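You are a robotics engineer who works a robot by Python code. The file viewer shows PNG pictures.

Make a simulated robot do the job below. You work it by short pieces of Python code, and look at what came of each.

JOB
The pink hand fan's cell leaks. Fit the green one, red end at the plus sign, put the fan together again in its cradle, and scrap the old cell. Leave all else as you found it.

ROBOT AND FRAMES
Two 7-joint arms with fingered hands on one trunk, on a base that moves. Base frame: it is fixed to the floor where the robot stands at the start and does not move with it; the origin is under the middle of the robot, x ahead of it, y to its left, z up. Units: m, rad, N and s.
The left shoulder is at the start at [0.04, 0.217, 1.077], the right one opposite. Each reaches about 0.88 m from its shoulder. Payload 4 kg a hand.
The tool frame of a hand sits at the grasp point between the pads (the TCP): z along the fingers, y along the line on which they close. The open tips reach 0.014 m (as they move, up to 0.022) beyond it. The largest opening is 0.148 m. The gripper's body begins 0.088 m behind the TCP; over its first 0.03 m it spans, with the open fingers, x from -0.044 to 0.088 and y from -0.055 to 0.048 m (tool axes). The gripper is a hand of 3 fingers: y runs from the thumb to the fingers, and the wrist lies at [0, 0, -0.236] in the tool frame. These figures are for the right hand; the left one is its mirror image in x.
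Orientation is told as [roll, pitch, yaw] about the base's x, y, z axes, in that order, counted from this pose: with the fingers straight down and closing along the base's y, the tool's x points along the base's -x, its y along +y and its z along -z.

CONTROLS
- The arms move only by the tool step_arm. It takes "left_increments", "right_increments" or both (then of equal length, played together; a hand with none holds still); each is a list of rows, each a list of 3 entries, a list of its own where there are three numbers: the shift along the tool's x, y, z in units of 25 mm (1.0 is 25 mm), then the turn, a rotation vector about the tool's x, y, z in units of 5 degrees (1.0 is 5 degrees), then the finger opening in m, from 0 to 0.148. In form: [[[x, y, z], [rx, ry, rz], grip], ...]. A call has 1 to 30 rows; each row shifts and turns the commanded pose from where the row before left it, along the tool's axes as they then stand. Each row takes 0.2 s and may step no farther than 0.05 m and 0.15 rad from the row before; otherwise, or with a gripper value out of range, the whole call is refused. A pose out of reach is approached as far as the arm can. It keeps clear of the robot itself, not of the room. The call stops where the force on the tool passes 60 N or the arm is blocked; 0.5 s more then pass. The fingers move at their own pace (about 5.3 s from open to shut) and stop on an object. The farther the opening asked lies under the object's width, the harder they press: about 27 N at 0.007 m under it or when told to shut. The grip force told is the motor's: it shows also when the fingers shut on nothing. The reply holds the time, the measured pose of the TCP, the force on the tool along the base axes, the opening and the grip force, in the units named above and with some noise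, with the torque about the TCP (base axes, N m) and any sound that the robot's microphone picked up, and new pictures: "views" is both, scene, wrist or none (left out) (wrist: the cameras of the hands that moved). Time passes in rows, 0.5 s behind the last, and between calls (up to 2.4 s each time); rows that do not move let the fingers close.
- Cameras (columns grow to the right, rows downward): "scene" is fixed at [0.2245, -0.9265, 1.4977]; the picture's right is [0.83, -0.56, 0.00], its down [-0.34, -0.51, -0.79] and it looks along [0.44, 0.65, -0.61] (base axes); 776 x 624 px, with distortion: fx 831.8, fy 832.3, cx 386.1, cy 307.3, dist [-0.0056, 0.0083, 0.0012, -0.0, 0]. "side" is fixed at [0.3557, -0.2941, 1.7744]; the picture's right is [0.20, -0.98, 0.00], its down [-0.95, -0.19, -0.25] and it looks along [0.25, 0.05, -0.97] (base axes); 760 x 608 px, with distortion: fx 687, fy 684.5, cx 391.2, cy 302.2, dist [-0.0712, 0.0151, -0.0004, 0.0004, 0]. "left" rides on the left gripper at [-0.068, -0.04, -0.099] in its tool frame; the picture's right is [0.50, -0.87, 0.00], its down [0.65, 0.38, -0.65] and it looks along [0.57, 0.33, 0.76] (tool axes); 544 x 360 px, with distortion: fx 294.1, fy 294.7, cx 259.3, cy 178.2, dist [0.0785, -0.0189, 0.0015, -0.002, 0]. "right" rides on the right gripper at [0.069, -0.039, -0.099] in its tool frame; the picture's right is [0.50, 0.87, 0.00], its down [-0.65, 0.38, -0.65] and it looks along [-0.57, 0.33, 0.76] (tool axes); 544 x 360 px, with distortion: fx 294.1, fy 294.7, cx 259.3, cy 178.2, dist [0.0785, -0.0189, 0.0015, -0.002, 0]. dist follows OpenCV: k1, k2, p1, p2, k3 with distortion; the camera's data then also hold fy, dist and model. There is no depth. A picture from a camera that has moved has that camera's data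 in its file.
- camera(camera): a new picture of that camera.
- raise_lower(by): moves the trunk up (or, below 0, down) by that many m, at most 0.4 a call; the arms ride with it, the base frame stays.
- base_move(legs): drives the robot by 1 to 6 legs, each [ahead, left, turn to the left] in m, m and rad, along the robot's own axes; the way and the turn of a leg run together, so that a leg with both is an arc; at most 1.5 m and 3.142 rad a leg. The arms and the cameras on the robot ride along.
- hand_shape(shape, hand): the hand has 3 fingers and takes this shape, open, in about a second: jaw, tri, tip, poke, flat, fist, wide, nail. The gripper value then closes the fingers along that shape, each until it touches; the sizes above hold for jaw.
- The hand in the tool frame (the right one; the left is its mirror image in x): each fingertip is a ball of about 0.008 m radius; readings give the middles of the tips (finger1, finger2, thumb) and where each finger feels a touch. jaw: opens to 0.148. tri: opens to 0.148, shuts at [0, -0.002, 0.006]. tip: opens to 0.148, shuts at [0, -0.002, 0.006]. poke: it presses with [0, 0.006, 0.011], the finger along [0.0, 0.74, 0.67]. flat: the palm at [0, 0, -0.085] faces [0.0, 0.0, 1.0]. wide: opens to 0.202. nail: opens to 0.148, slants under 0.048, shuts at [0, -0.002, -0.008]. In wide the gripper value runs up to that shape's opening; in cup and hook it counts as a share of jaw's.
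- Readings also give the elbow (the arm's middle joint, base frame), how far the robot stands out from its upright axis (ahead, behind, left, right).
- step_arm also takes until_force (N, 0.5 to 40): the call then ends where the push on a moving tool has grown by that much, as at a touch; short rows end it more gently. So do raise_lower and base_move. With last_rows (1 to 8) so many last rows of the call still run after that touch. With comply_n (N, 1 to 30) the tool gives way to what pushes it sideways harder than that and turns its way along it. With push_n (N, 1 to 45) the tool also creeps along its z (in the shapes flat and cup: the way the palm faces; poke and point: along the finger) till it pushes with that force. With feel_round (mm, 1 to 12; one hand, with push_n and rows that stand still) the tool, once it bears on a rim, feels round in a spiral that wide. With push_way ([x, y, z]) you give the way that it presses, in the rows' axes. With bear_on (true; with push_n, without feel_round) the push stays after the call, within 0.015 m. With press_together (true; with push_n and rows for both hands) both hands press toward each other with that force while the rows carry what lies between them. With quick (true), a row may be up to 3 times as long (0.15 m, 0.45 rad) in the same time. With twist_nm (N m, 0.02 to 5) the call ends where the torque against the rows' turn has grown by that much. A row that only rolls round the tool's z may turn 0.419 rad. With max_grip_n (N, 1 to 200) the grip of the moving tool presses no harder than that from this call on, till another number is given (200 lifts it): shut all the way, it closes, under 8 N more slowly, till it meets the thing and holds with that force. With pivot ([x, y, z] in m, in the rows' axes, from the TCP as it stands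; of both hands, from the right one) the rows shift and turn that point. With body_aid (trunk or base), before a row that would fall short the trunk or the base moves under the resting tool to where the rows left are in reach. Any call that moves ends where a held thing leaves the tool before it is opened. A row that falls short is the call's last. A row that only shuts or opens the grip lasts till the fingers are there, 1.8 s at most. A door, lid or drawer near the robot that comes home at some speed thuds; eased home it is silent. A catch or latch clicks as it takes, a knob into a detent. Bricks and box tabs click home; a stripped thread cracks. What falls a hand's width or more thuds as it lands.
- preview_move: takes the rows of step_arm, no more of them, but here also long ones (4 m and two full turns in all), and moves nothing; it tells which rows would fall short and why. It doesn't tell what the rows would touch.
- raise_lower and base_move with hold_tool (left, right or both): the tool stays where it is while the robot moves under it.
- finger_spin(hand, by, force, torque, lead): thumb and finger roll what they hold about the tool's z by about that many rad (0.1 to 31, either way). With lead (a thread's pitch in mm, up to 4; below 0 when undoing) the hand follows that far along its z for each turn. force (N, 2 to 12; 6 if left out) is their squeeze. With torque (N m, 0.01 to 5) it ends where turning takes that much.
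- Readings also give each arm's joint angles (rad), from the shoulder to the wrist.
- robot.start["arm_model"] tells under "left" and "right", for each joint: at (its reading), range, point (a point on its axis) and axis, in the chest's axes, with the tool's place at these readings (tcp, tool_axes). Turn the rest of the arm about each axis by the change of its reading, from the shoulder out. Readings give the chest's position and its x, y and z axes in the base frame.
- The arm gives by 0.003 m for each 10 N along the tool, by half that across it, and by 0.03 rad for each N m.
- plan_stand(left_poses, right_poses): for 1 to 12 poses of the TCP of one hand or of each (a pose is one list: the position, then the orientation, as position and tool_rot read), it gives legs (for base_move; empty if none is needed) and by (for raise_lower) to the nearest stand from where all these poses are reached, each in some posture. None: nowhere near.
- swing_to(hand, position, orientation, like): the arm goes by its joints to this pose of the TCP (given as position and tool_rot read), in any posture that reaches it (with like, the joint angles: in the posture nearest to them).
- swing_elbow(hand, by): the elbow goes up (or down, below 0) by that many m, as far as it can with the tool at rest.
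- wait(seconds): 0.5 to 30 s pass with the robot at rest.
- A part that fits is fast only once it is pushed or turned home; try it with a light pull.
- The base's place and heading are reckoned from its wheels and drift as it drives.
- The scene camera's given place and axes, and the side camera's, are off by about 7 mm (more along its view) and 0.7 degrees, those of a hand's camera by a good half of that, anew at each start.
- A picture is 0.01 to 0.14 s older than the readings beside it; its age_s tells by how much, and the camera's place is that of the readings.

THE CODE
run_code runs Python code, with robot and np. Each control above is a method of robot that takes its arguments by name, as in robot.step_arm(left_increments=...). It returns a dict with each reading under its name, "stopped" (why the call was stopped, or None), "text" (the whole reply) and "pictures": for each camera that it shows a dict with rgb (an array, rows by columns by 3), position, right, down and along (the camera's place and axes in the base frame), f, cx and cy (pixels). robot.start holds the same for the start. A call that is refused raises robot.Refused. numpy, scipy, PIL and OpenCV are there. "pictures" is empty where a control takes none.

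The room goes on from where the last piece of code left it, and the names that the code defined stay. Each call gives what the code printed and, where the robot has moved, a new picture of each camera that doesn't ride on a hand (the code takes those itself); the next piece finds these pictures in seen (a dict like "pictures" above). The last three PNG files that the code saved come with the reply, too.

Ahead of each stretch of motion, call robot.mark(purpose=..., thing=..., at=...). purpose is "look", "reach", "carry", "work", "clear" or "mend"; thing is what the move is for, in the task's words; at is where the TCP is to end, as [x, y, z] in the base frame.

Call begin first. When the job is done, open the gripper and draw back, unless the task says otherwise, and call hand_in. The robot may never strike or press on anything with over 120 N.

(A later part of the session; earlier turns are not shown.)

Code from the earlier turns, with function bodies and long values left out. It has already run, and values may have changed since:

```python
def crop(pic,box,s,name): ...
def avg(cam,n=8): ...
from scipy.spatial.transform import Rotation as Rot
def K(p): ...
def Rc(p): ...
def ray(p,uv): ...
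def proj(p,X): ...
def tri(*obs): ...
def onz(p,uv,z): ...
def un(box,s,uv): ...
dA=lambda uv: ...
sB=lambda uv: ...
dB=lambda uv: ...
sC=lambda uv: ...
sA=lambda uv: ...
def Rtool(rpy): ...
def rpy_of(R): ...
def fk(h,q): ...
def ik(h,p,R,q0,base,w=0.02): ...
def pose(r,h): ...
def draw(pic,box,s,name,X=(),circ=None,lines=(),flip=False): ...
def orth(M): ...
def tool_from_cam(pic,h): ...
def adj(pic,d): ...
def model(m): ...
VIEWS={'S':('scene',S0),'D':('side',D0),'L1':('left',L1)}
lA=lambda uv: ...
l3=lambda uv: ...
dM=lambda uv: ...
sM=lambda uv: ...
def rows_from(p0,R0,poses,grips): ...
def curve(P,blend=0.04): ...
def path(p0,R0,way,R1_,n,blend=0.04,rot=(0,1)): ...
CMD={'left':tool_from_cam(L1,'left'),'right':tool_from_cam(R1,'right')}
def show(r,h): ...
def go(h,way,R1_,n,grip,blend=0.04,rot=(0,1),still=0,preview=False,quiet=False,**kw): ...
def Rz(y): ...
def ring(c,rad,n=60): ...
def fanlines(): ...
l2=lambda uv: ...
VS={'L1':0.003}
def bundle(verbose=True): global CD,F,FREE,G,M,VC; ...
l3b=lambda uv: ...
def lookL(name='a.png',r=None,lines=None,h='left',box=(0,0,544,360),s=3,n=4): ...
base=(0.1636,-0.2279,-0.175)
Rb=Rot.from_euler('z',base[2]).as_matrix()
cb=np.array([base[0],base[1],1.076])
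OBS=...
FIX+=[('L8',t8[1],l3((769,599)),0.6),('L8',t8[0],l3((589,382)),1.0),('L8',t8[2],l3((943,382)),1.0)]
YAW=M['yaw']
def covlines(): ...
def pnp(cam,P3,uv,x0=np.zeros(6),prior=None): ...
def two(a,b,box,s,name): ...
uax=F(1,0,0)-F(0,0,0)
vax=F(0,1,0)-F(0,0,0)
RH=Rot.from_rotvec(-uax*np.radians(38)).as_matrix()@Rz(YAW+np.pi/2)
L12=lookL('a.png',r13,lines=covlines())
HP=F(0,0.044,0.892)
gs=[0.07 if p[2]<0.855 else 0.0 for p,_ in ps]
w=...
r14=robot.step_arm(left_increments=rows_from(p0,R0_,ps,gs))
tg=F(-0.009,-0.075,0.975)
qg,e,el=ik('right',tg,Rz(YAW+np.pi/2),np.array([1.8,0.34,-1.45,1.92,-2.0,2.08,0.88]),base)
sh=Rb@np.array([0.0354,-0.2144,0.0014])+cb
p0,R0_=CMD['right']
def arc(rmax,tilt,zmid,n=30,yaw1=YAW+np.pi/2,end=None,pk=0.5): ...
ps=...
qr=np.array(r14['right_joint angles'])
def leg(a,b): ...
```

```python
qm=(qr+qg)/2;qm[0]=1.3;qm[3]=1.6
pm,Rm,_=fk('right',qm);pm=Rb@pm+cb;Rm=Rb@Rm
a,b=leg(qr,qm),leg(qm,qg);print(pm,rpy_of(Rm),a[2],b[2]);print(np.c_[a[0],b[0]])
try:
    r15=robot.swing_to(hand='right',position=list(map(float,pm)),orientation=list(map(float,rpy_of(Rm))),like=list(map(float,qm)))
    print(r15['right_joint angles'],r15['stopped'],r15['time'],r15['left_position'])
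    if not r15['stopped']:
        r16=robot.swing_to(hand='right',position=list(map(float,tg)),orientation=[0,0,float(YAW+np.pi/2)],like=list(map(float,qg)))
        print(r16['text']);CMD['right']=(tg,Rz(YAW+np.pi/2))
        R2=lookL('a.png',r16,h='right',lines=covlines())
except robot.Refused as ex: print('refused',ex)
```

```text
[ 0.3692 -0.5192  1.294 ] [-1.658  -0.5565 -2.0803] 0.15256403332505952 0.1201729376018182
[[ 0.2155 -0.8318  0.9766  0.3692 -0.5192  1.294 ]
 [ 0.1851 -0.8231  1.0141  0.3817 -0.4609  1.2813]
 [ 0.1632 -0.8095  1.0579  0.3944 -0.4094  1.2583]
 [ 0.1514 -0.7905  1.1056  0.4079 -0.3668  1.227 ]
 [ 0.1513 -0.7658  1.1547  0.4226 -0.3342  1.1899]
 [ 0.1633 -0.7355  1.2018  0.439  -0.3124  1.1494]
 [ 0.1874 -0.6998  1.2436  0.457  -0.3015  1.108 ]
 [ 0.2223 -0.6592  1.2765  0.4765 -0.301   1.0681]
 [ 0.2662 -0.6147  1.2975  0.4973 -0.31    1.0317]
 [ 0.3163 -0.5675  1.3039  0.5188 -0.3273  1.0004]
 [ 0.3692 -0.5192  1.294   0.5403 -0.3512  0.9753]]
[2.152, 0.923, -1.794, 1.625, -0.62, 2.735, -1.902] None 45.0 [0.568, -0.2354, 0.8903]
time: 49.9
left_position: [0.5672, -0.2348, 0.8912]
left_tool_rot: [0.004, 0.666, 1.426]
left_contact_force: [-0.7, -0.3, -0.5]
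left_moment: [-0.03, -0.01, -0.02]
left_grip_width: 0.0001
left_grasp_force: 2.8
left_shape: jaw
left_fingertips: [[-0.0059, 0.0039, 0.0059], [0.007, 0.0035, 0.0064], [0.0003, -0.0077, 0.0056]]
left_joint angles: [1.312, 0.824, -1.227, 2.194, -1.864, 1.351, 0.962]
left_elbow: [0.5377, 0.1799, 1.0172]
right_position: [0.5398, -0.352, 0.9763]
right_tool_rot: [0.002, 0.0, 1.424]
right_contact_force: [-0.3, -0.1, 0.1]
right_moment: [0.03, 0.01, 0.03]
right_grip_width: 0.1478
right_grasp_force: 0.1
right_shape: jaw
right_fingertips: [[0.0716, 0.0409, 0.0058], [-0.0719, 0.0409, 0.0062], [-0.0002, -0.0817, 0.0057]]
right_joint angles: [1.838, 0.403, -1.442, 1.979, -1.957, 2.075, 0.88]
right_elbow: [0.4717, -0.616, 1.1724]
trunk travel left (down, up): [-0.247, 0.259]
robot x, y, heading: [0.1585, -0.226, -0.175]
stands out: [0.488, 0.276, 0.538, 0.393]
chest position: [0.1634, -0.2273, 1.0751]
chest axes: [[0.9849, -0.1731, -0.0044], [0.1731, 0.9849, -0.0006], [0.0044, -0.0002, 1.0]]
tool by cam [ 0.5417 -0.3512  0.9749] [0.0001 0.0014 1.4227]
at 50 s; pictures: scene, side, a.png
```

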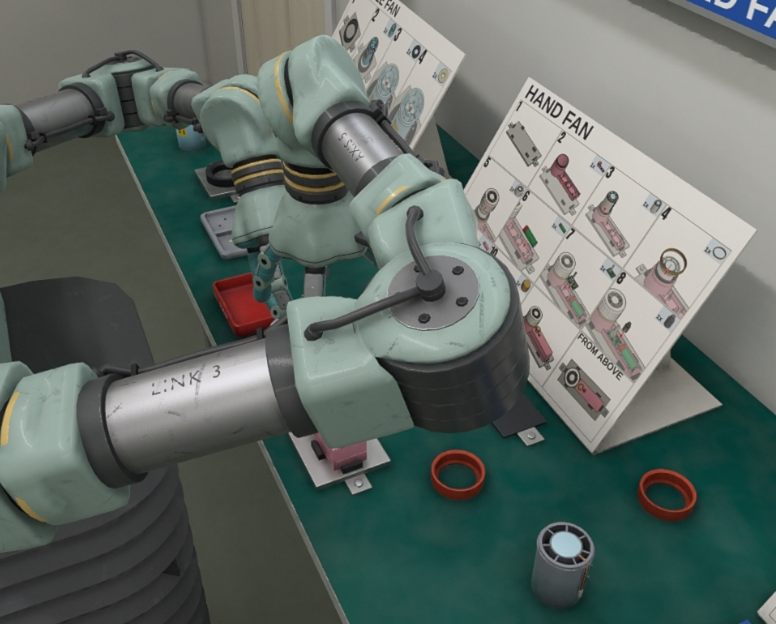

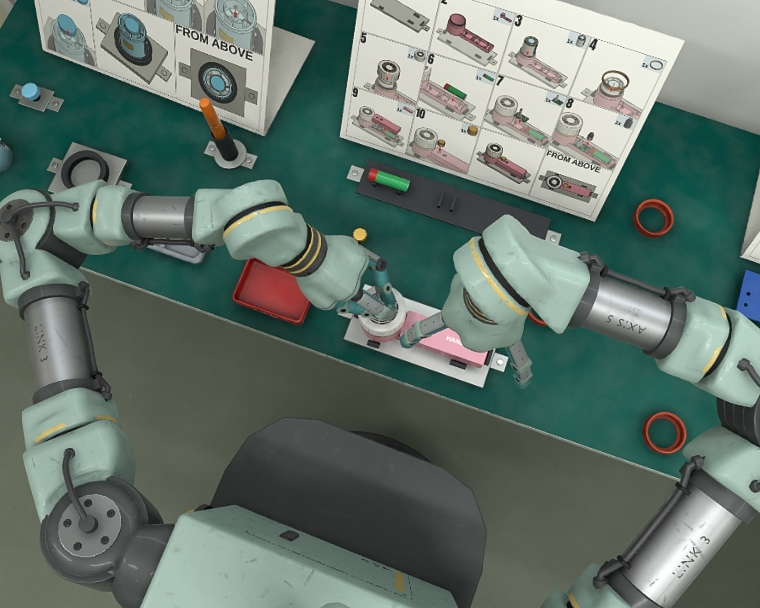

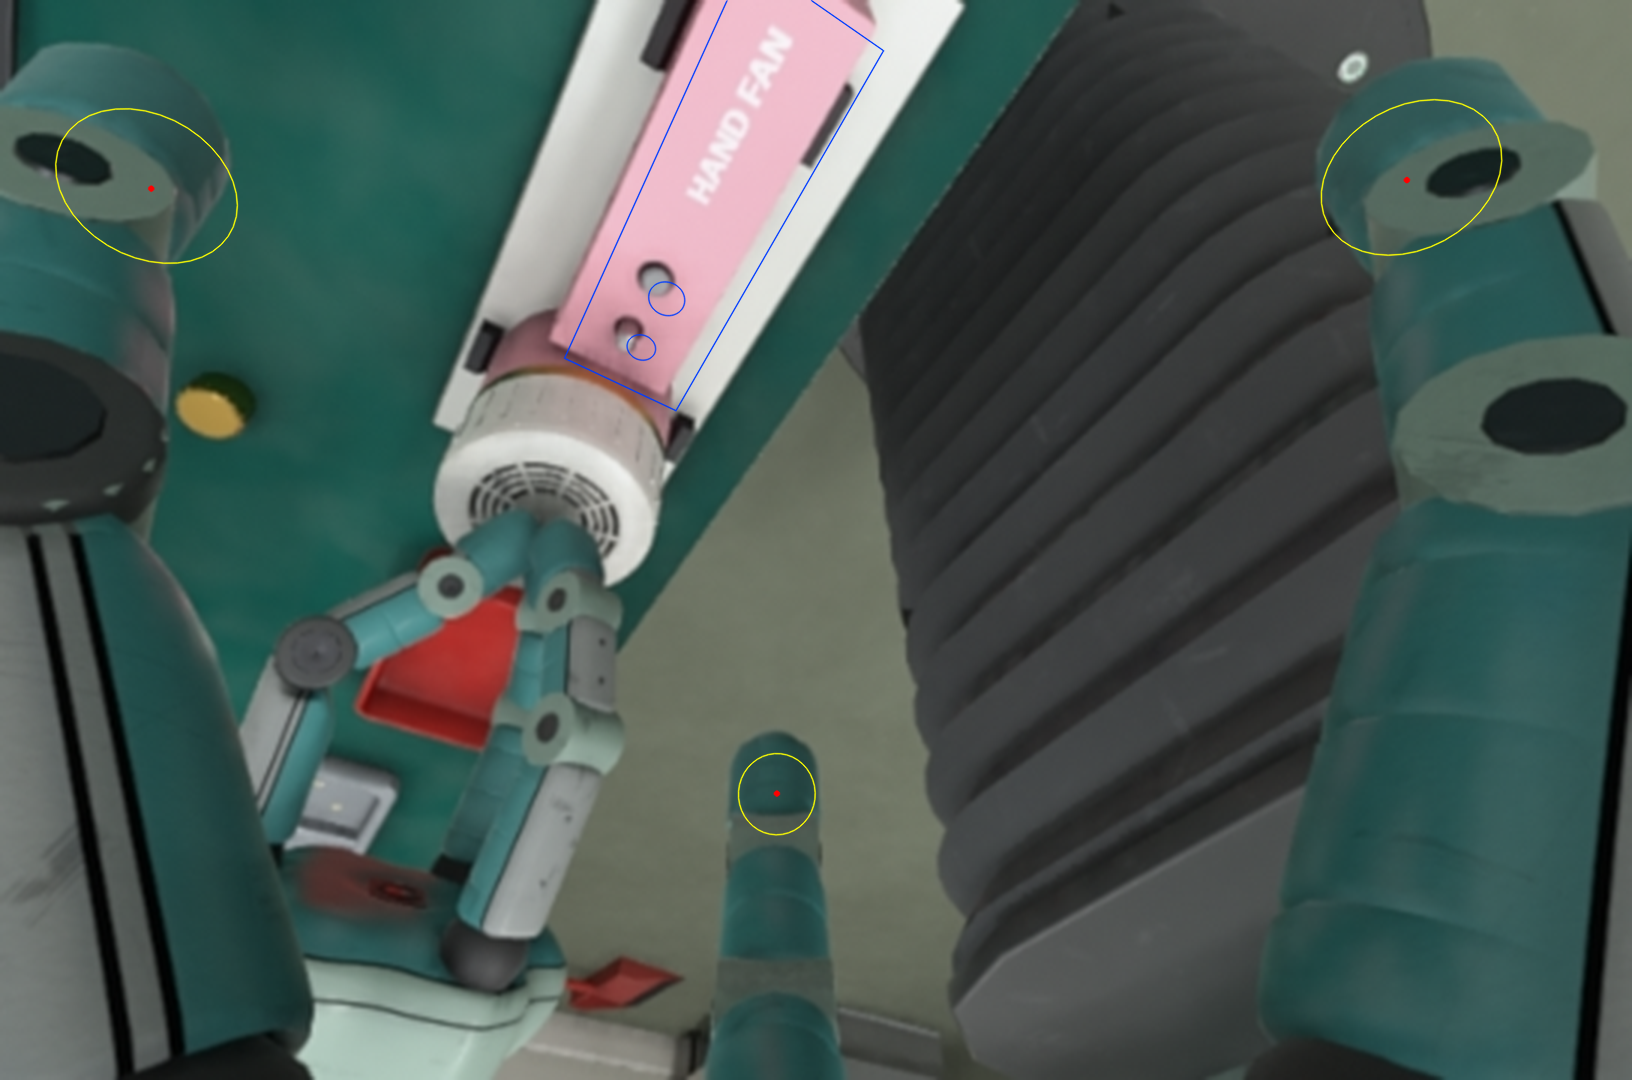

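```python
CGR=F(-0.0075,-0.046,0.8185)
pr,Rr=CMD['right'];pl,Rl=CMD['left']
psr=path(pr,Rr,[np.r_[CGR[:2],0.88],CGR],Rr,15,0.04)
psl=path(pl,Rl,[pl-[0,0,0.005]],Rl,15)
rowsR=rows_from(pr,Rr,psr,[0.08]*15);rowsL=rows_from(pl,Rl,psl,[0.0]*15)
o=robot.preview_move(left_increments=rowsL,right_increments=rowsR);print(o['text'])
if o['text'].startswith('every row'):
    r17=robot.step_arm(left_increments=rowsL,right_increments=rowsR);CMD['right']=psr[-1];CMD['left']=psl[-1];print(r17['text'],CGR)
    R3=lookL('a.png',r17,h='right',lines=covlines())
```

```text
every row is in reach
left fingertips at the last pose, as now bent (base frame): [[0.563, -0.234, 0.878], [0.561, -0.244, 0.886], [0.573, -0.239, 0.883]]
right fingertips at the last pose, as now bent (base frame): [[0.495, -0.387, 0.812], [0.516, -0.246, 0.812], [0.627, -0.335, 0.812]]
time: 54.2
left_position: [0.5679, -0.235, 0.8866]
left_tool_rot: [0.005, 0.667, 1.424]
left_contact_force: [-0.7, -0.1, 1.1]
left_moment: [0.02, -0.03, -0.01]
left_grip_width: 0.0001
left_grasp_force: 3.1
left_shape: jaw
left_fingertips: [[-0.0059, 0.0039, 0.0059], [0.007, 0.0035, 0.0064], [0.0003, -0.0077, 0.0056]]
left_joint angles: [1.304, 0.822, -1.23, 2.194, -1.873, 1.346, 0.963]
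left_elbow: [0.5393, 0.1779, 1.0153]
right_position: [0.547, -0.3225, 0.8178]
right_tool_rot: [0.0, 0.0, 1.424]
right_contact_force: [0.5, 0.9, 0.5]
right_moment: [0.02, 0.02, 0.03]
right_grip_width: 0.0798
right_grasp_force: 0.1
right_shape: jaw
right_fingertips: [[0.0406, 0.024, 0.0053], [-0.0415, 0.0239, 0.0062], [-0.0001, -0.0489, 0.0063]]
right_joint angles: [1.543, 0.33, -1.609, 2.014, -2.213, 1.868, 1.066]
right_elbow: [0.4963, -0.5949, 1.0659]
left joints allow a turn about the tool's z of: [4.014, -2.793]
right joints allow a turn about the tool's z of: [2.443, -4.189]
trunk travel left (down, up): [-0.247, 0.259]
robot x, y, heading: [0.1585, -0.226, -0.175]
stands out: [0.477, 0.276, 0.538, 0.361]
chest position: [0.1635, -0.2272, 1.0751]
chest axes: [[0.9849, -0.1731, -0.0044], [0.1731, 0.9849, -0.0008], [0.0045, 0.0, 1.0]] [ 0.5461 -0.3227  0.8185]
tool by cam [ 0.5474 -0.3232  0.8186] [0.0003 0.0015 1.4249]
at 54 s; pictures: scene, side, a.png
```

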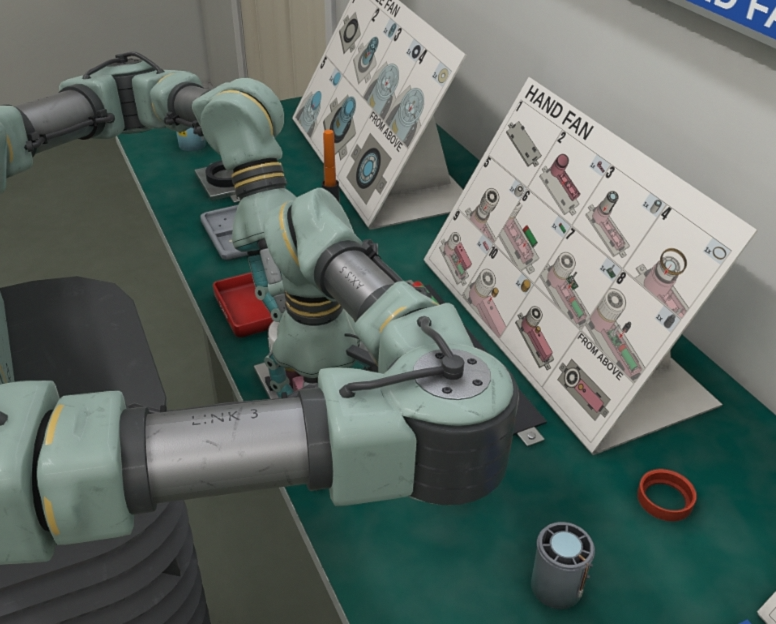

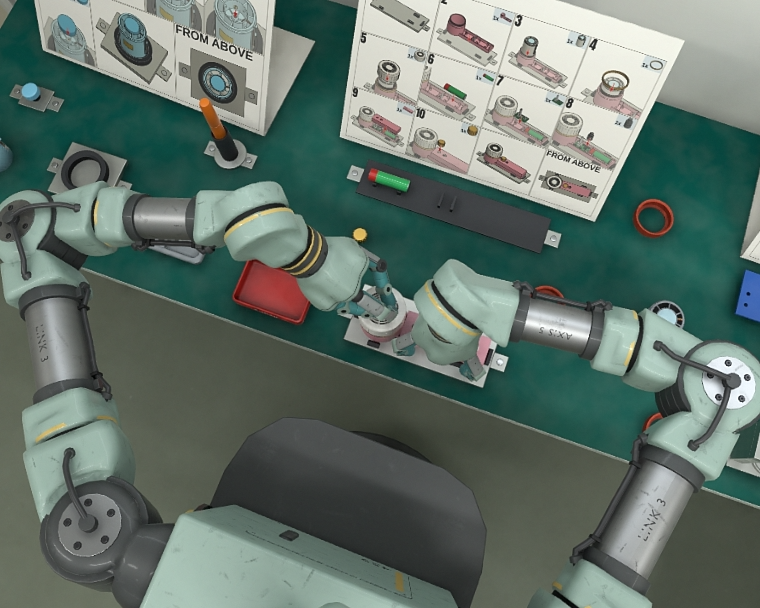

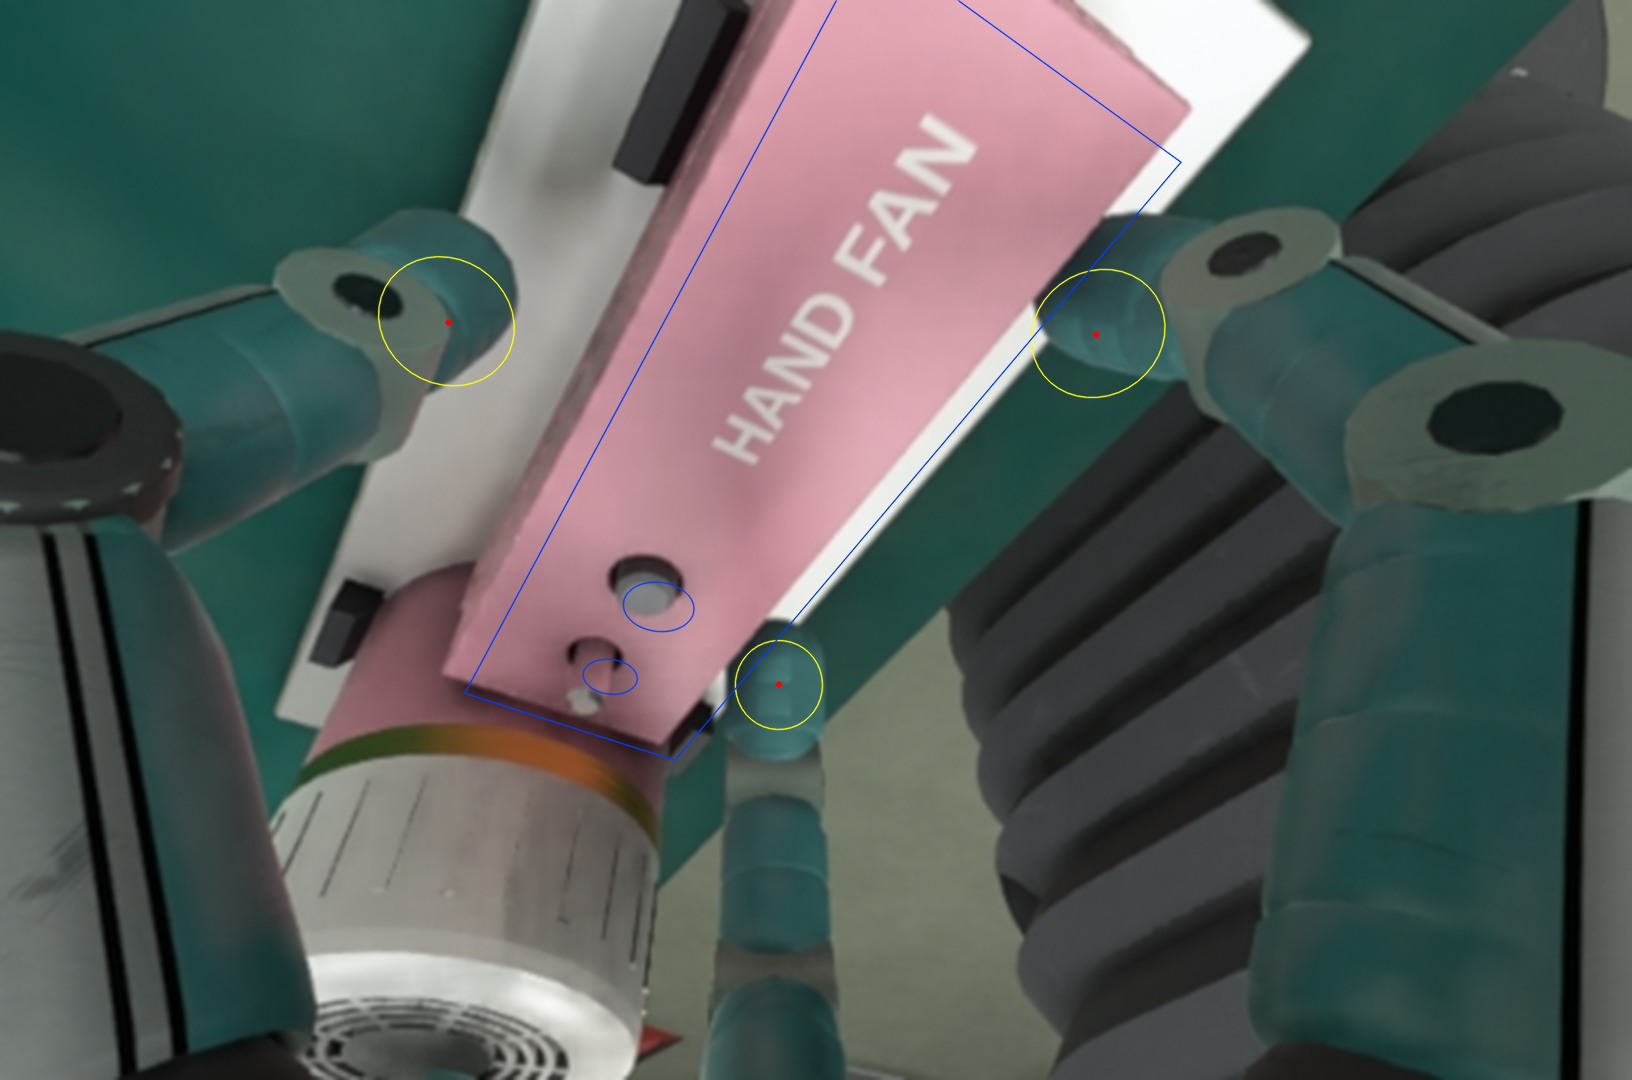

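```python
_model=model
def model(m):
    d,F_,G_=_model(m);d['hole1']=F_(0,0,m['zc']);d['hole2']=F_(0,m['vb'],m['zc']);return d,F_,G_
VIEWS['R2']=('right',R2);VIEWS['R3']=('right',R3);VIEWS['L12']=('left',L12);VS.update(R2=0.001,R3=0.001,L12=0.001)
for k,uv in {'hole1':(627,330),'hole2':(656,277),'cov_head_far':(550,340),'cov_head_near':(664,394),'cov_end_near':(876,24),'pl_end_near':(963,4),'pl_head_far':(432,421)}.items():OBS.append(('R2',k,l3(uv),0.6))
for k,uv in {'hole1':(594,654),'hole2':(646,579),'cov_head_far':(443,672),'cov_head_near':(660,742),'cov_end_near':(1192,107),'pl_end_near':(1311,40),'pl_head_far':(275,712)}.items():OBS.append(('R3',k,l3(uv),0.6))
for k,uv in {'hole1':(623,185),'hole2':(720,325),'cov_end_near':(883,743),'cov_end_far':(1091,677),'pl_end_far':(1185,538)}.items():OBS.append(('L12',k,l3(uv),0.6))
def ntips(w,h):
    r_=w/2+0.008;s=1 if h=='right' else -1
    return np.array([[s*0.866*r_,0.5*r_,0.006],[-s*0.866*r_,0.5*r_,0.006],[0,-r_,0.006]])
p,R=tool_from_cam(R3,'right');t=p+ntips(0.08,'right')@R.T
FIX+=[('R3',t[1],l3((777,667)),0.7),('R3',t[0],l3((1110,293)),1.5),('R3',t[2],l3((442,284)),1.5)]
p,R=tool_from_cam(R2,'right');t=p+ntips(0.148,'right')@R.T
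FIX+=[('R2',t[1],l3((774,775)),0.8),('R2',t[0],l3((1415,143)),2.5),('R2',t[2],l3((130,130)),2.5)]
bundle()
for nm in('R3',):
    print(pnp(adj(R3,CD['right']),np.array([[0,0,0],[0,M['vb'],0],[M['cw'],M['cv1'],0],[-M['cw'],M['cv1'],0],[-M['cw'],M['cv0'],0]]),np.array([l3(u) for u in [(594,654),(646,579),(443,672),(660,742),(1192,107)]])))
robot.mark(purpose="work",thing="fan's head",at=list(map(float,F(0,0.044,0.877))))
pl,Rl=CMD['left']
ps=[(pl-[0,0,0.0015*(i+1)],Rl) for i in range(10)]
r18=robot.step_arm(left_increments=rows_from(pl,Rl,ps,[0.0]*10),until_force=4,last_rows=3);show(r18,'left')
```

```text
{'kx': (0.5608, 0.5), 'ky': (-0.2785, 0.4), 'yaw': (-0.1487, 2.3), 'zp': (0.7856, 0.8), 'zc': (0.82, 0.7), 'zk': (0.8347, 0.7), 'zh': (0.8625, 0.7), 'zb': (0.8233, 0.8), 'vh': (0.0497, 0.3), 'vb': (-0.0194, 0.2), 'cw': (0.0197, 0.1), 'cv0': (-0.1076, 0.4), 'cv1': (0.0159, 0.2), 'pw': (0.0442, 0.2), 'pv0': (-0.1195, 0.5), 'pv1': (0.0935, 0.4), 'pu': (-0.0, 0.2), 'zs': (0.7837, 1.2), 'mx': (0.7685, 0.7), 'my': (-0.3004, 0.8), 'myaw': (-0.1475, 2.7), 'ml': (0.1487, 0.5), 'mw': (0.0292, 0.3), 'zm': (0.7821, 1.2), 'ms': (0.161, 0.6)}
{'scene': array([-0.0009, -0.0036,  0.0147, -0.0069,  0.0019, -0.0092]), 'side': array([-0.0064, -0.0048,  0.0049, -0.0121, -0.0013,  0.0054]), 'left': array([ 0.0025,  0.0016, -0.0033, -0.0021, -0.0047, -0.0017]), 'right': array([-0.0004,  0.0033,  0.0031, -0.0038,  0.0054, -0.0057])}
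{'L1': array([-0.0003,  0.0009,  0.0001, -0.    ,  0.0008, -0.0011]), 'L2': array([-0.0004, -0.0003,  0.0002,  0.001 , -0.002 , -0.0009]), 'L3': array([ 0.0003, -0.0002, -0.0008,  0.0005, -0.0018, -0.0002]), 'L6': array([ 0.0001, -0.0005, -0.    ,  0.0004, -0.0002,  0.0008]), 'L7': array([-0.0002, -0.0003, -0.0004,  0.0007, -0.0003, -0.0002]), 'L8': array([-0.0004,  0.0002, -0.0003,  0.0003, -0.0001, -0.0007]), 'R2': array([ 0.001 , -0.0001,  0.0003, -0.0002,  0.0031, -0.0002]), 'R3': array([ 0.0006,  0.0001,  0.001 , -0.001 ,  0.0008, -0.001 ]), 'L12': array([-0.0004,  0.0002, -0.0016, -0.001 ,  0.0004,  0.0003])}
{'screw_end': array([ 0.5413, -0.4087,  0.7834]), 'card_L': array([ 0.8469, -0.1061,  0.7855]), 'card_R': array([ 0.7845, -0.5188,  0.7834]), 'card_TR': array([ 0.9318, -0.5402,  1.0433]), 'H': array([ 0.5543, -0.3273,  0.8215]), 'N': array([ 0.5472, -0.3698,  0.8218]), 'tabH1': array([ 0.5898, -0.1657,  0.7793]), 'tabH2': array([ 0.5667, -0.1621,  0.7799])}
S mat_screwL [ 0.7305 -0.0032]
L2 knobtop [0.0569 0.5377]
L2 button [ 0.4494 -0.6146]
L3 H [ 0.6717 -0.2594]
L2 H [-0.948   0.3693]
(array([ 0.001 , -0.0004,  0.0005,  0.0126, -0.012 , -0.009 ]), np.float64(0.1681640703490359))
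time: 56.7
left_position: [0.5676, -0.2343, 0.88]
left_tool_rot: [0.003, 0.669, 1.424]
left_contact_force: [-0.4, 0.4, 7.3]
left_moment: [0.03, 0.0, -0.01]
left_grip_width: 0.0005
left_grasp_force: 3.0
left_shape: jaw
left_fingertips: [[-0.0039, 0.0046, 0.0043], [0.0078, 0.003, 0.0052], [0.0003, -0.0077, 0.0056]]
left_touch: [[-0.007, 0.003, 0.0079], -, -]
left_joint angles: [1.29, 0.822, -1.236, 2.192, -1.885, 1.335, 0.962]
left_elbow: [0.5355, 0.1779, 1.0102]
left joints allow a turn about the tool's z of: [4.014, -2.793]
a touch in row 6; it went on from row 8
robot x, y, heading: [0.1585, -0.2259, -0.175]
chest position: [0.1641, -0.2262, 1.0768]
stopped: None | cmd [ 0.5667 -0.2348  0.887 ] [0.     0.6632 1.4228]
at 57 s; pictures: scene, side
```

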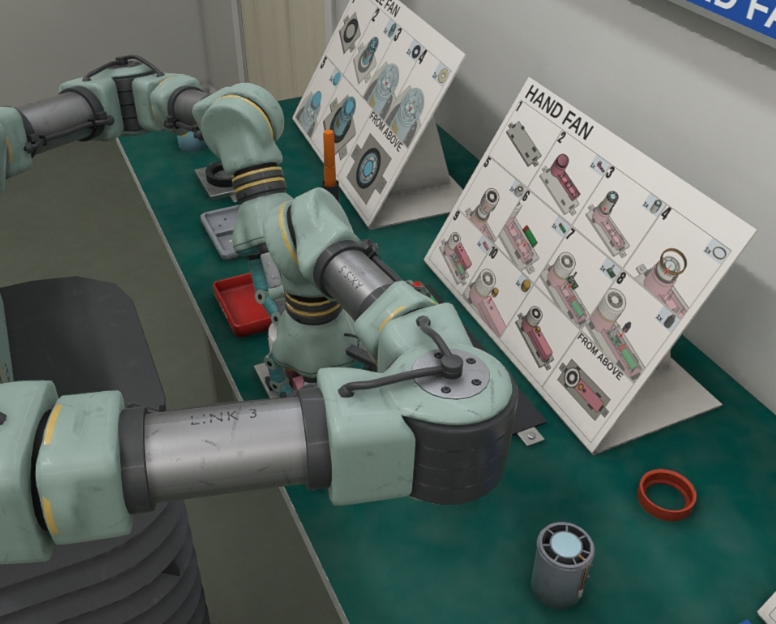

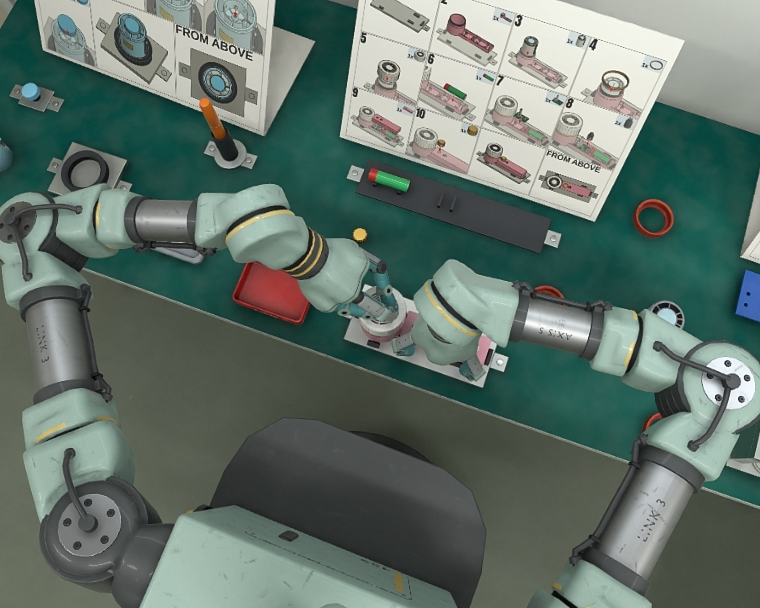

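```python
CMD['left']=(np.array([0.5667,-0.2348,0.8783]),RH)
pl,Rl=CMD['left'];pr,Rr=CMD['right']
n=8
psl=path(pl,Rl,[pl-[0,0,0.0065]],Rl,4)+[(pl-[0,0,0.0065],Rl)]*4
psr=[(pr,Rr)]*8
robot.mark(purpose="work",thing="fan's cover",at=list(map(float,pr)))
r19=robot.step_arm(left_increments=rows_from(pl,Rl,psl,[0.0]*8),right_increments=rows_from(pr,Rr,psr,[0.04]*8),max_grip_n=22)
CMD['left']=psl[-1];print(r19['text'])
R4=lookL('a.png',r19,h='right',lines=covlines())
```

```text
time: 58.9
left_position: [0.5697, -0.2355, 0.8787]
left_tool_rot: [-0.013, 0.674, 1.417]
left_contact_force: [3.8, 2.5, 15.6]
left_mean force: [4.23, 2.31, 15.49]
left_moment: [-0.06, -0.12, 0.02]
left_grip_width: 0.0001
left_grasp_force: 22.0
left_shape: jaw
left_fingertips: [[-0.0019, 0.0057, 0.0048], [0.0076, 0.0017, 0.0051], [-0.0001, -0.0033, 0.0054]]
left_joint angles: [1.283, 0.826, -1.234, 2.192, -1.895, 1.323, 0.96]
left_elbow: [0.5367, 0.1781, 1.0092]
right_position: [0.544, -0.321, 0.8163]
right_tool_rot: [0.0, 0.002, 1.424]
right_contact_force: [-4.3, 0.7, 0.7]
right_mean force: [-2.84, 1.09, -0.31]
right_moment: [0.01, -0.04, 0.02]
right_grip_width: 0.0463
right_grasp_force: 22.5
right_shape: jaw
right_fingertips: [[0.0171, 0.0151, 0.0027], [-0.0167, 0.0154, 0.0033], [-0.0002, -0.0343, 0.0064]]
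right_touch: [[0.0175, 0.0104, 0.0029], [-0.017, 0.0095, 0.0034], [-0.0003, -0.0304, 0.0063]]
right_joint angles: [1.541, 0.33, -1.609, 2.016, -2.213, 1.868, 1.068]
right_elbow: [0.4963, -0.5964, 1.0652]
left joints allow a turn about the tool's z of: [4.014, -2.793]
right joints allow a turn about the tool's z of: [2.443, -4.189]
trunk travel left (down, up): [-0.247, 0.259]
robot x, y, heading: [0.1585, -0.226, -0.175]
stands out: [0.472, 0.276, 0.539, 0.36]
chest position: [0.1637, -0.2261, 1.0768]
chest axes: [[0.9849, -0.173, -0.0032], [0.173, 0.9849, -0.0011], [0.0034, 0.0006, 1.0]]
tool by cam [ 0.545  -0.3204  0.8184] [-0.0003  0.002   1.4253]
at 59 s; pictures: scene, side, a.png
```

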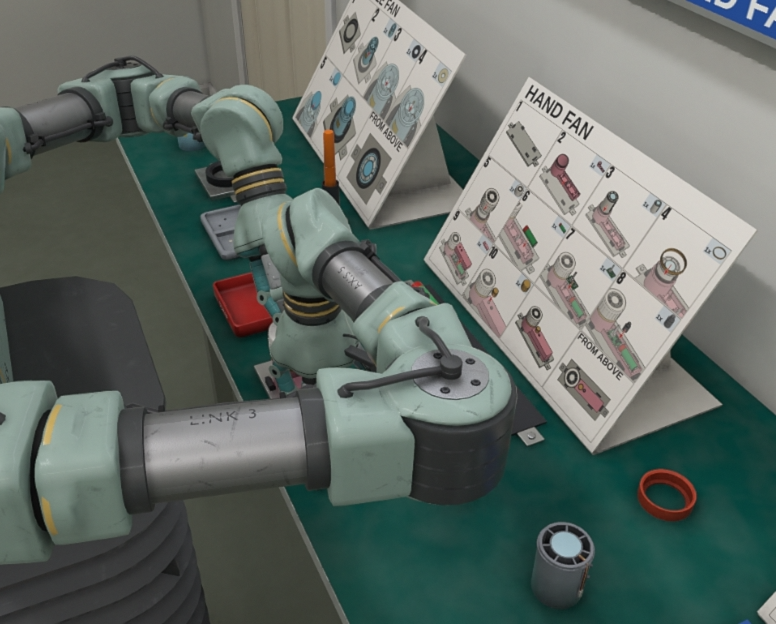

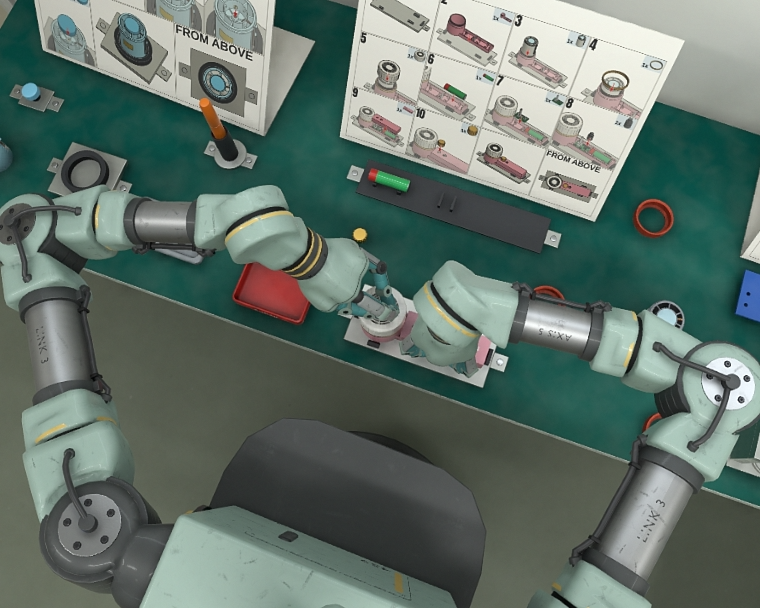

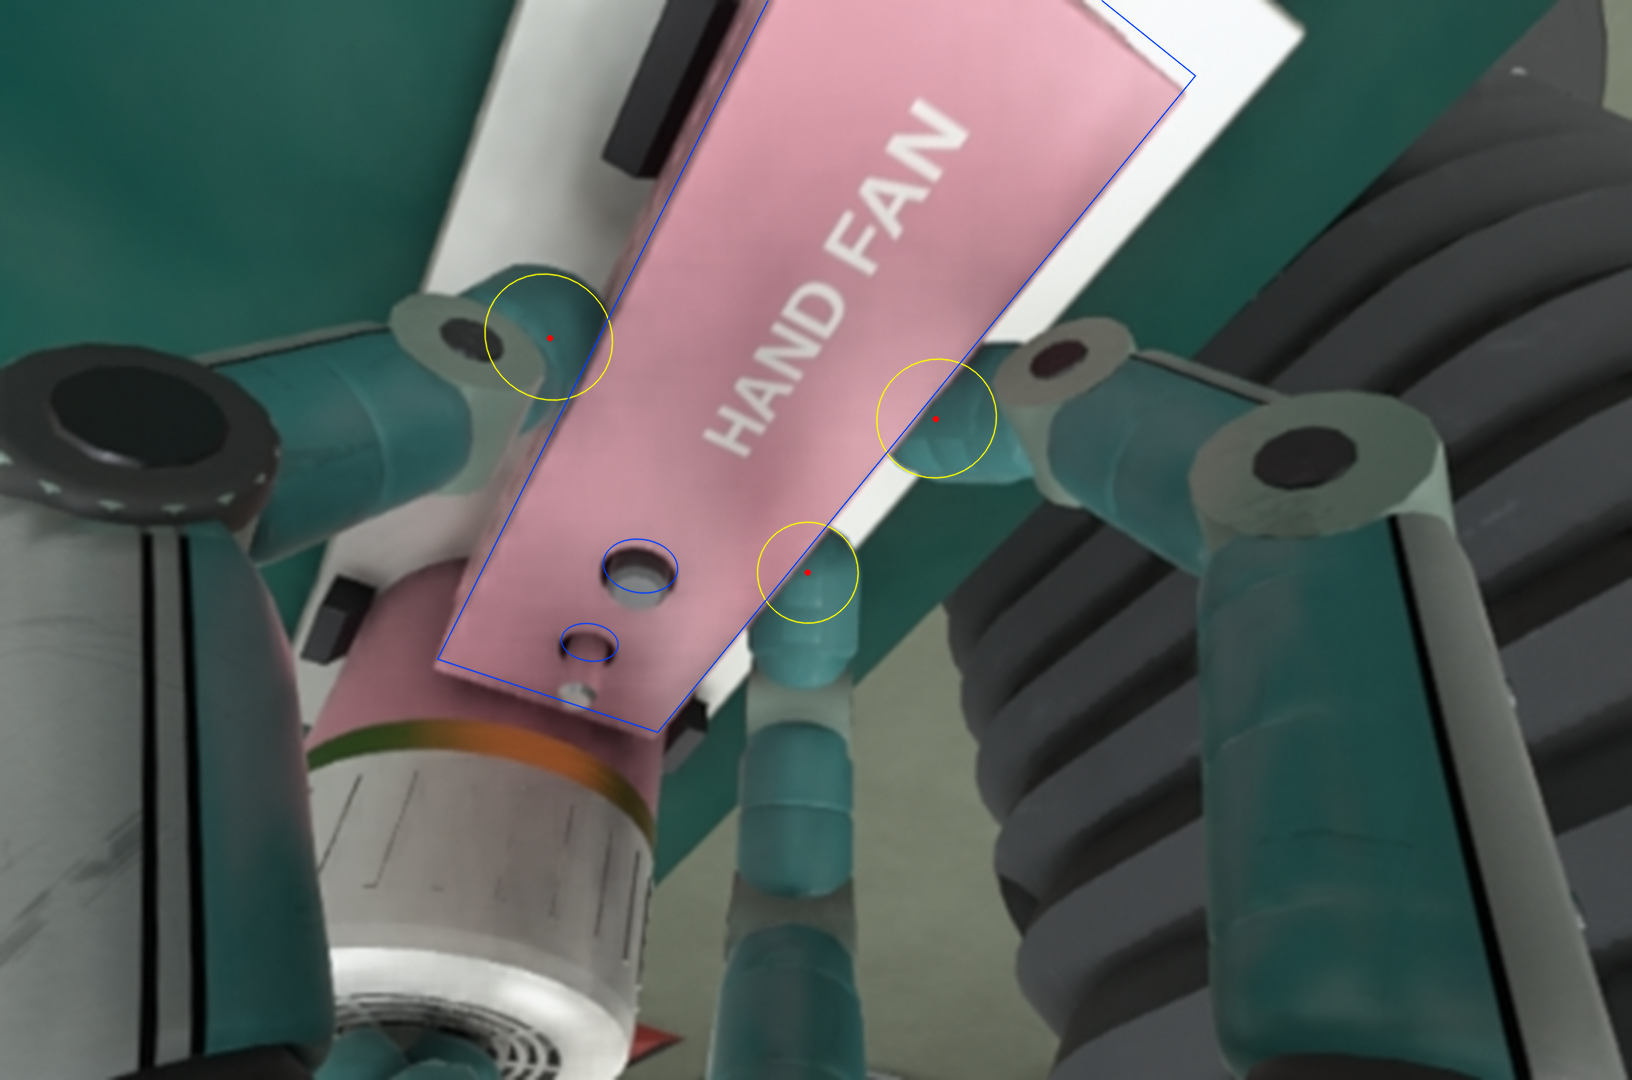

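```python
C0=CMD['right'][0]-uax*0.0025+vax*0.0005
robot.mark(purpose="work",thing="fan's cover",at=list(map(float,C0+[0,0,0.009])))
r20=go('right',[C0+[0,0,0.002],C0+[0,0,0.009]],None,6,0.04,blend=0.001,until_force=20,quiet=True);print(r20['text'])
R5=lookL('a.png',r20,h='right',lines=covlines())
```

```text
time: 60.3
left_position: [0.5698, -0.2356, 0.8787]
left_tool_rot: [-0.012, 0.674, 1.42]
left_contact_force: [3.6, 3.3, 16.3]
left_moment: [-0.03, -0.11, 0.02]
left_grip_width: 0.0001
left_grasp_force: 22.5
left_shape: jaw
left_fingertips: [[-0.0025, 0.006, 0.005], [0.0082, 0.0027, 0.0059], [-0.0001, -0.0033, 0.0054]]
left_joint angles: [1.283, 0.826, -1.234, 2.194, -1.894, 1.325, 0.962]
left_elbow: [0.5367, 0.1781, 1.0092]
right_position: [0.5437, -0.3205, 0.825]
right_tool_rot: [0.002, 0.006, 1.423]
right_contact_force: [0.5, -2.5, -1.1]
right_moment: [-0.1, 0.03, -0.03]
right_grip_width: 0.0463
right_grasp_force: 21.6
right_shape: jaw
right_fingertips: [[0.0183, 0.013, 0.003], [-0.0169, 0.0133, 0.003], [-0.0004, -0.0363, 0.0059]]
right_touch: [[0.0181, 0.0081, 0.0044], [-0.0168, 0.0086, 0.0036], [-0.0005, -0.0317, 0.0056]]
right_joint angles: [1.559, 0.326, -1.6, 2.019, -2.199, 1.881, 1.068]
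right_elbow: [0.4954, -0.5982, 1.0739]
right joints allow a turn about the tool's z of: [2.443, -4.189]
trunk travel left (down, up): [-0.247, 0.259]
robot x, y, heading: [0.1585, -0.226, -0.175]
stands out: [0.473, 0.276, 0.539, 0.359]
chest position: [0.1643, -0.2265, 1.0768]
chest axes: [[0.9849, -0.1731, -0.0039], [0.1731, 0.9849, -0.0008], [0.004, 0.0002, 1.0]]
heard: pop
tool by cam [ 0.5451 -0.322   0.8274] [0.0016 0.006  1.4233]
at 60 s; pictures: scene, side, a.png
```

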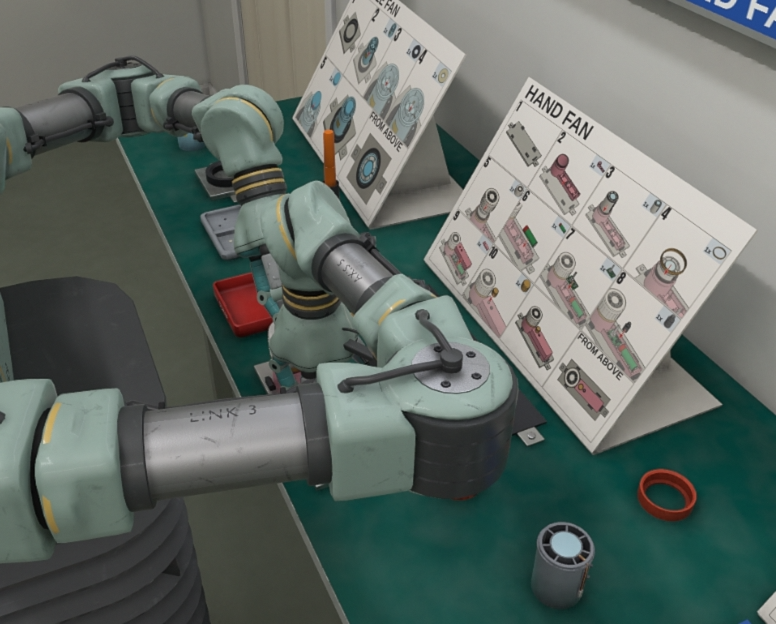

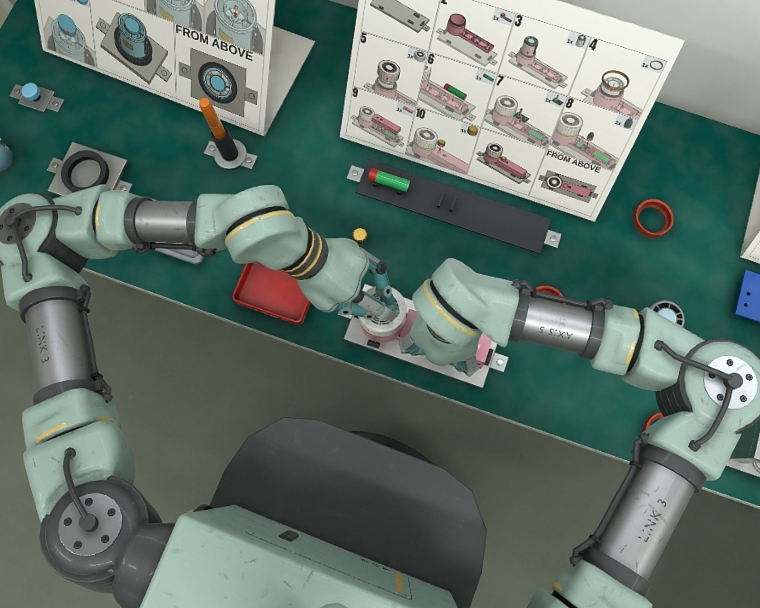

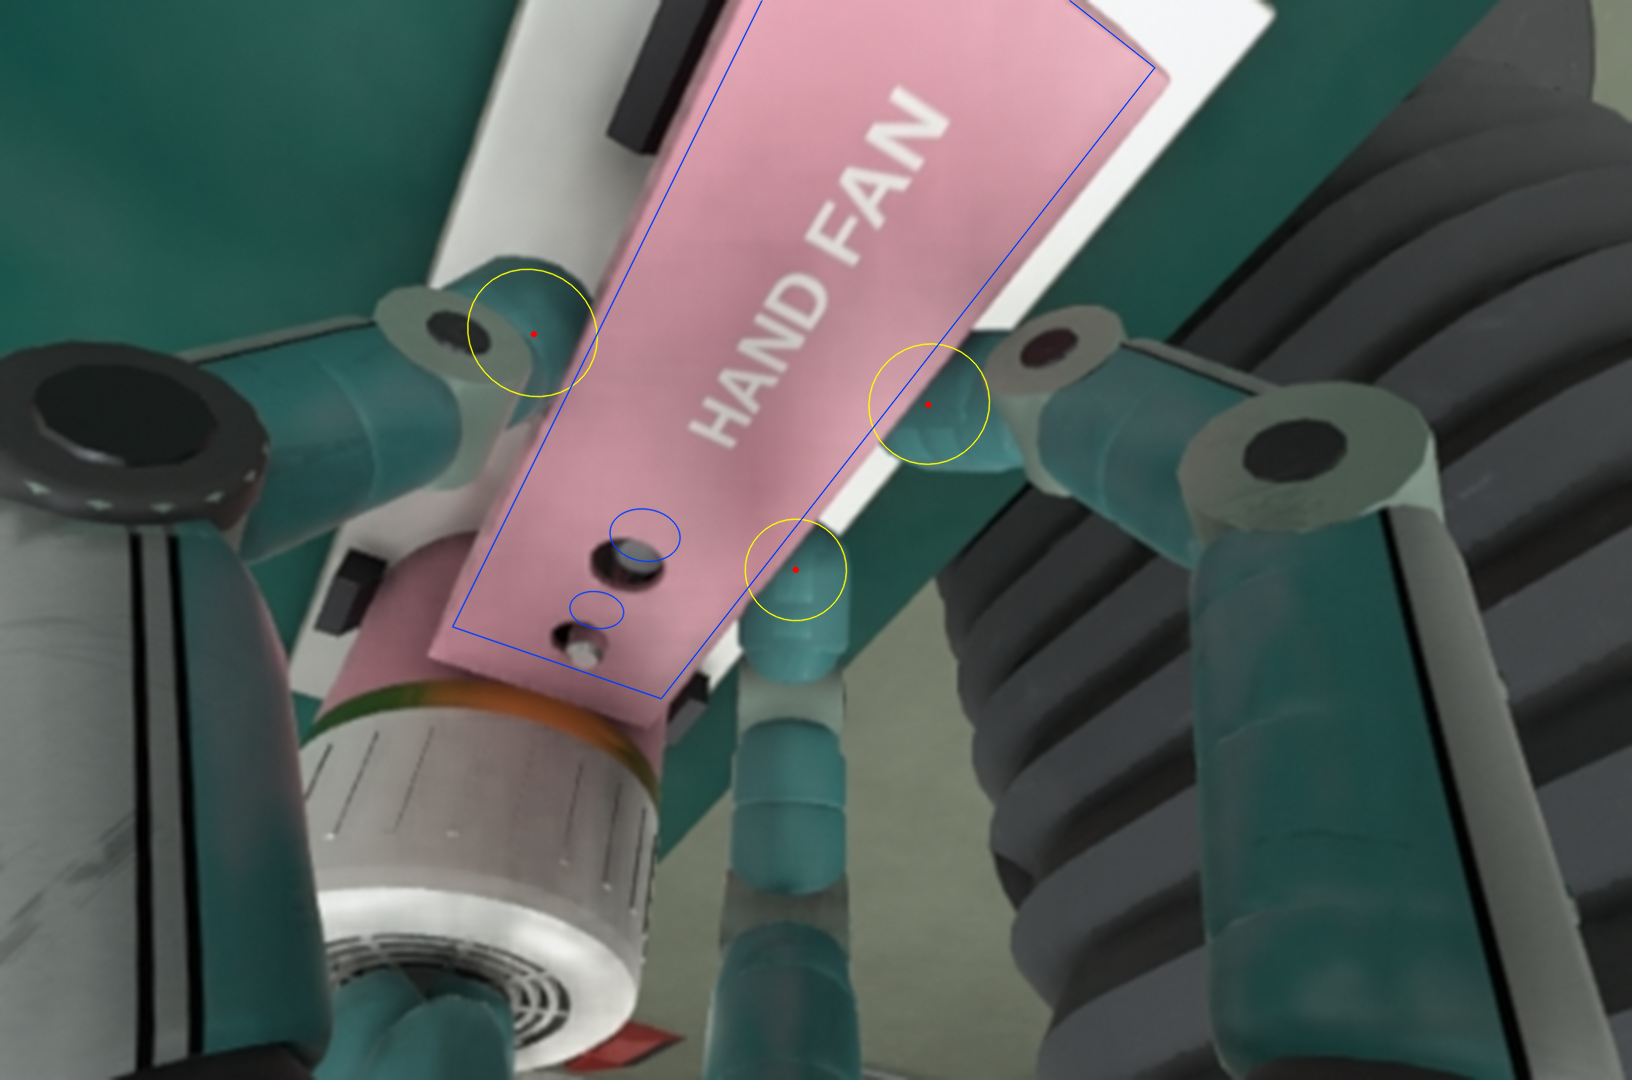

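```python
PARK=np.array([0.58,-0.62,0.93])
robot.mark(purpose="carry",thing="fan's cover",at=list(map(float,PARK)))
pr,Rr=CMD['right']
a=pr-vax*0.0015-uax*0.0008
ps=[(pr*0.3+a*0.7+[0,0,0.001],Rr),(a+[0,0,0.0035],Rr),(a+[0,0,0.007]-vax*0.0003,Rr),(a+[0,0,0.012]-vax*0.001,Rr),(a+[0,0,0.018]-vax*0.0018,Rr),(a+[0,0,0.026]-vax*0.0025,Rr),(a+[0,0,0.036]-vax*0.003,Rr)]
b=ps[-1][0]
ps+=path(b,Rr,[np.r_[b[:2]-vax[:2]*0.004,0.91],PARK],Rr,13,0.04)
rowsR=rows_from(pr,Rr,ps,[0.04]*len(ps))
o=robot.preview_move(right_increments=rowsR);print(o['text'])
if o['text'].startswith('every row'):
    r21=robot.step_arm(right_increments=rowsR);CMD['right']=ps[-1];print(r21['text'])
    R6=lookL('a.png',r21,h='right',lines=[])
    D21,_=avg('side',8);S21,_=avg('scene',8)
    crop(D21,(380,295,520,385),10,'b.png');crop(S21,(260,340,400,500),8,'c.png')
```

```text
every row is in reach
right fingertips at the last pose, as now bent (base frame): [[0.565, -0.635, 0.927], [0.57, -0.601, 0.927], [0.616, -0.625, 0.924]]
time: 65.5
left_position: [0.5702, -0.235, 0.8793]
left_tool_rot: [-0.012, 0.672, 1.419]
left_contact_force: [4.7, 4.3, 16.0]
left_moment: [-0.04, -0.13, 0.04]
left_grip_width: 0.0001
left_grasp_force: 22.3
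left_shape: jaw
left_fingertips: [[-0.0025, 0.006, 0.005], [0.0082, 0.0027, 0.0059], [-0.0001, -0.0033, 0.0054]]
left_joint angles: [1.283, 0.826, -1.234, 2.194, -1.894, 1.325, 0.96]
left_elbow: [0.5367, 0.1781, 1.0092]
right_position: [0.5797, -0.6204, 0.9294]
right_tool_rot: [0.0, 0.001, 1.423]
right_contact_force: [1.2, 0.6, -0.6]
right_moment: [0.03, 0.01, -0.03]
right_grip_width: 0.0464
right_grasp_force: 22.3
right_shape: jaw
right_fingertips: [[0.0175, 0.0128, 0.0042], [-0.0184, 0.0119, 0.0039], [-0.0002, -0.037, 0.0057]]
right_touch: [[0.0175, 0.0078, 0.004], [-0.0184, 0.0067, 0.0044], [0.0001, -0.033, 0.0057]]
right_joint angles: [1.88, 0.951, -1.724, 1.775, -2.039, 1.997, 0.129]
right_elbow: [0.3374, -0.7608, 1.1465]
right joints allow a turn about the tool's z of: [3.316, -3.142]
trunk travel left (down, up): [-0.247, 0.259]
robot x, y, heading: [0.1585, -0.226, -0.175]
stands out: [0.556, 0.276, 0.538, 0.568]
chest position: [0.1623, -0.2261, 1.0762]
chest axes: [[0.9849, -0.173, -0.0034], [0.173, 0.9849, -0.0001], [0.0034, -0.0005, 1.0]]
tool by cam [ 0.5798 -0.6202  0.9302] [0.0002 0.0019 1.4239]
at 66 s; pictures: scene, side, a.png, b.png, c.png
```

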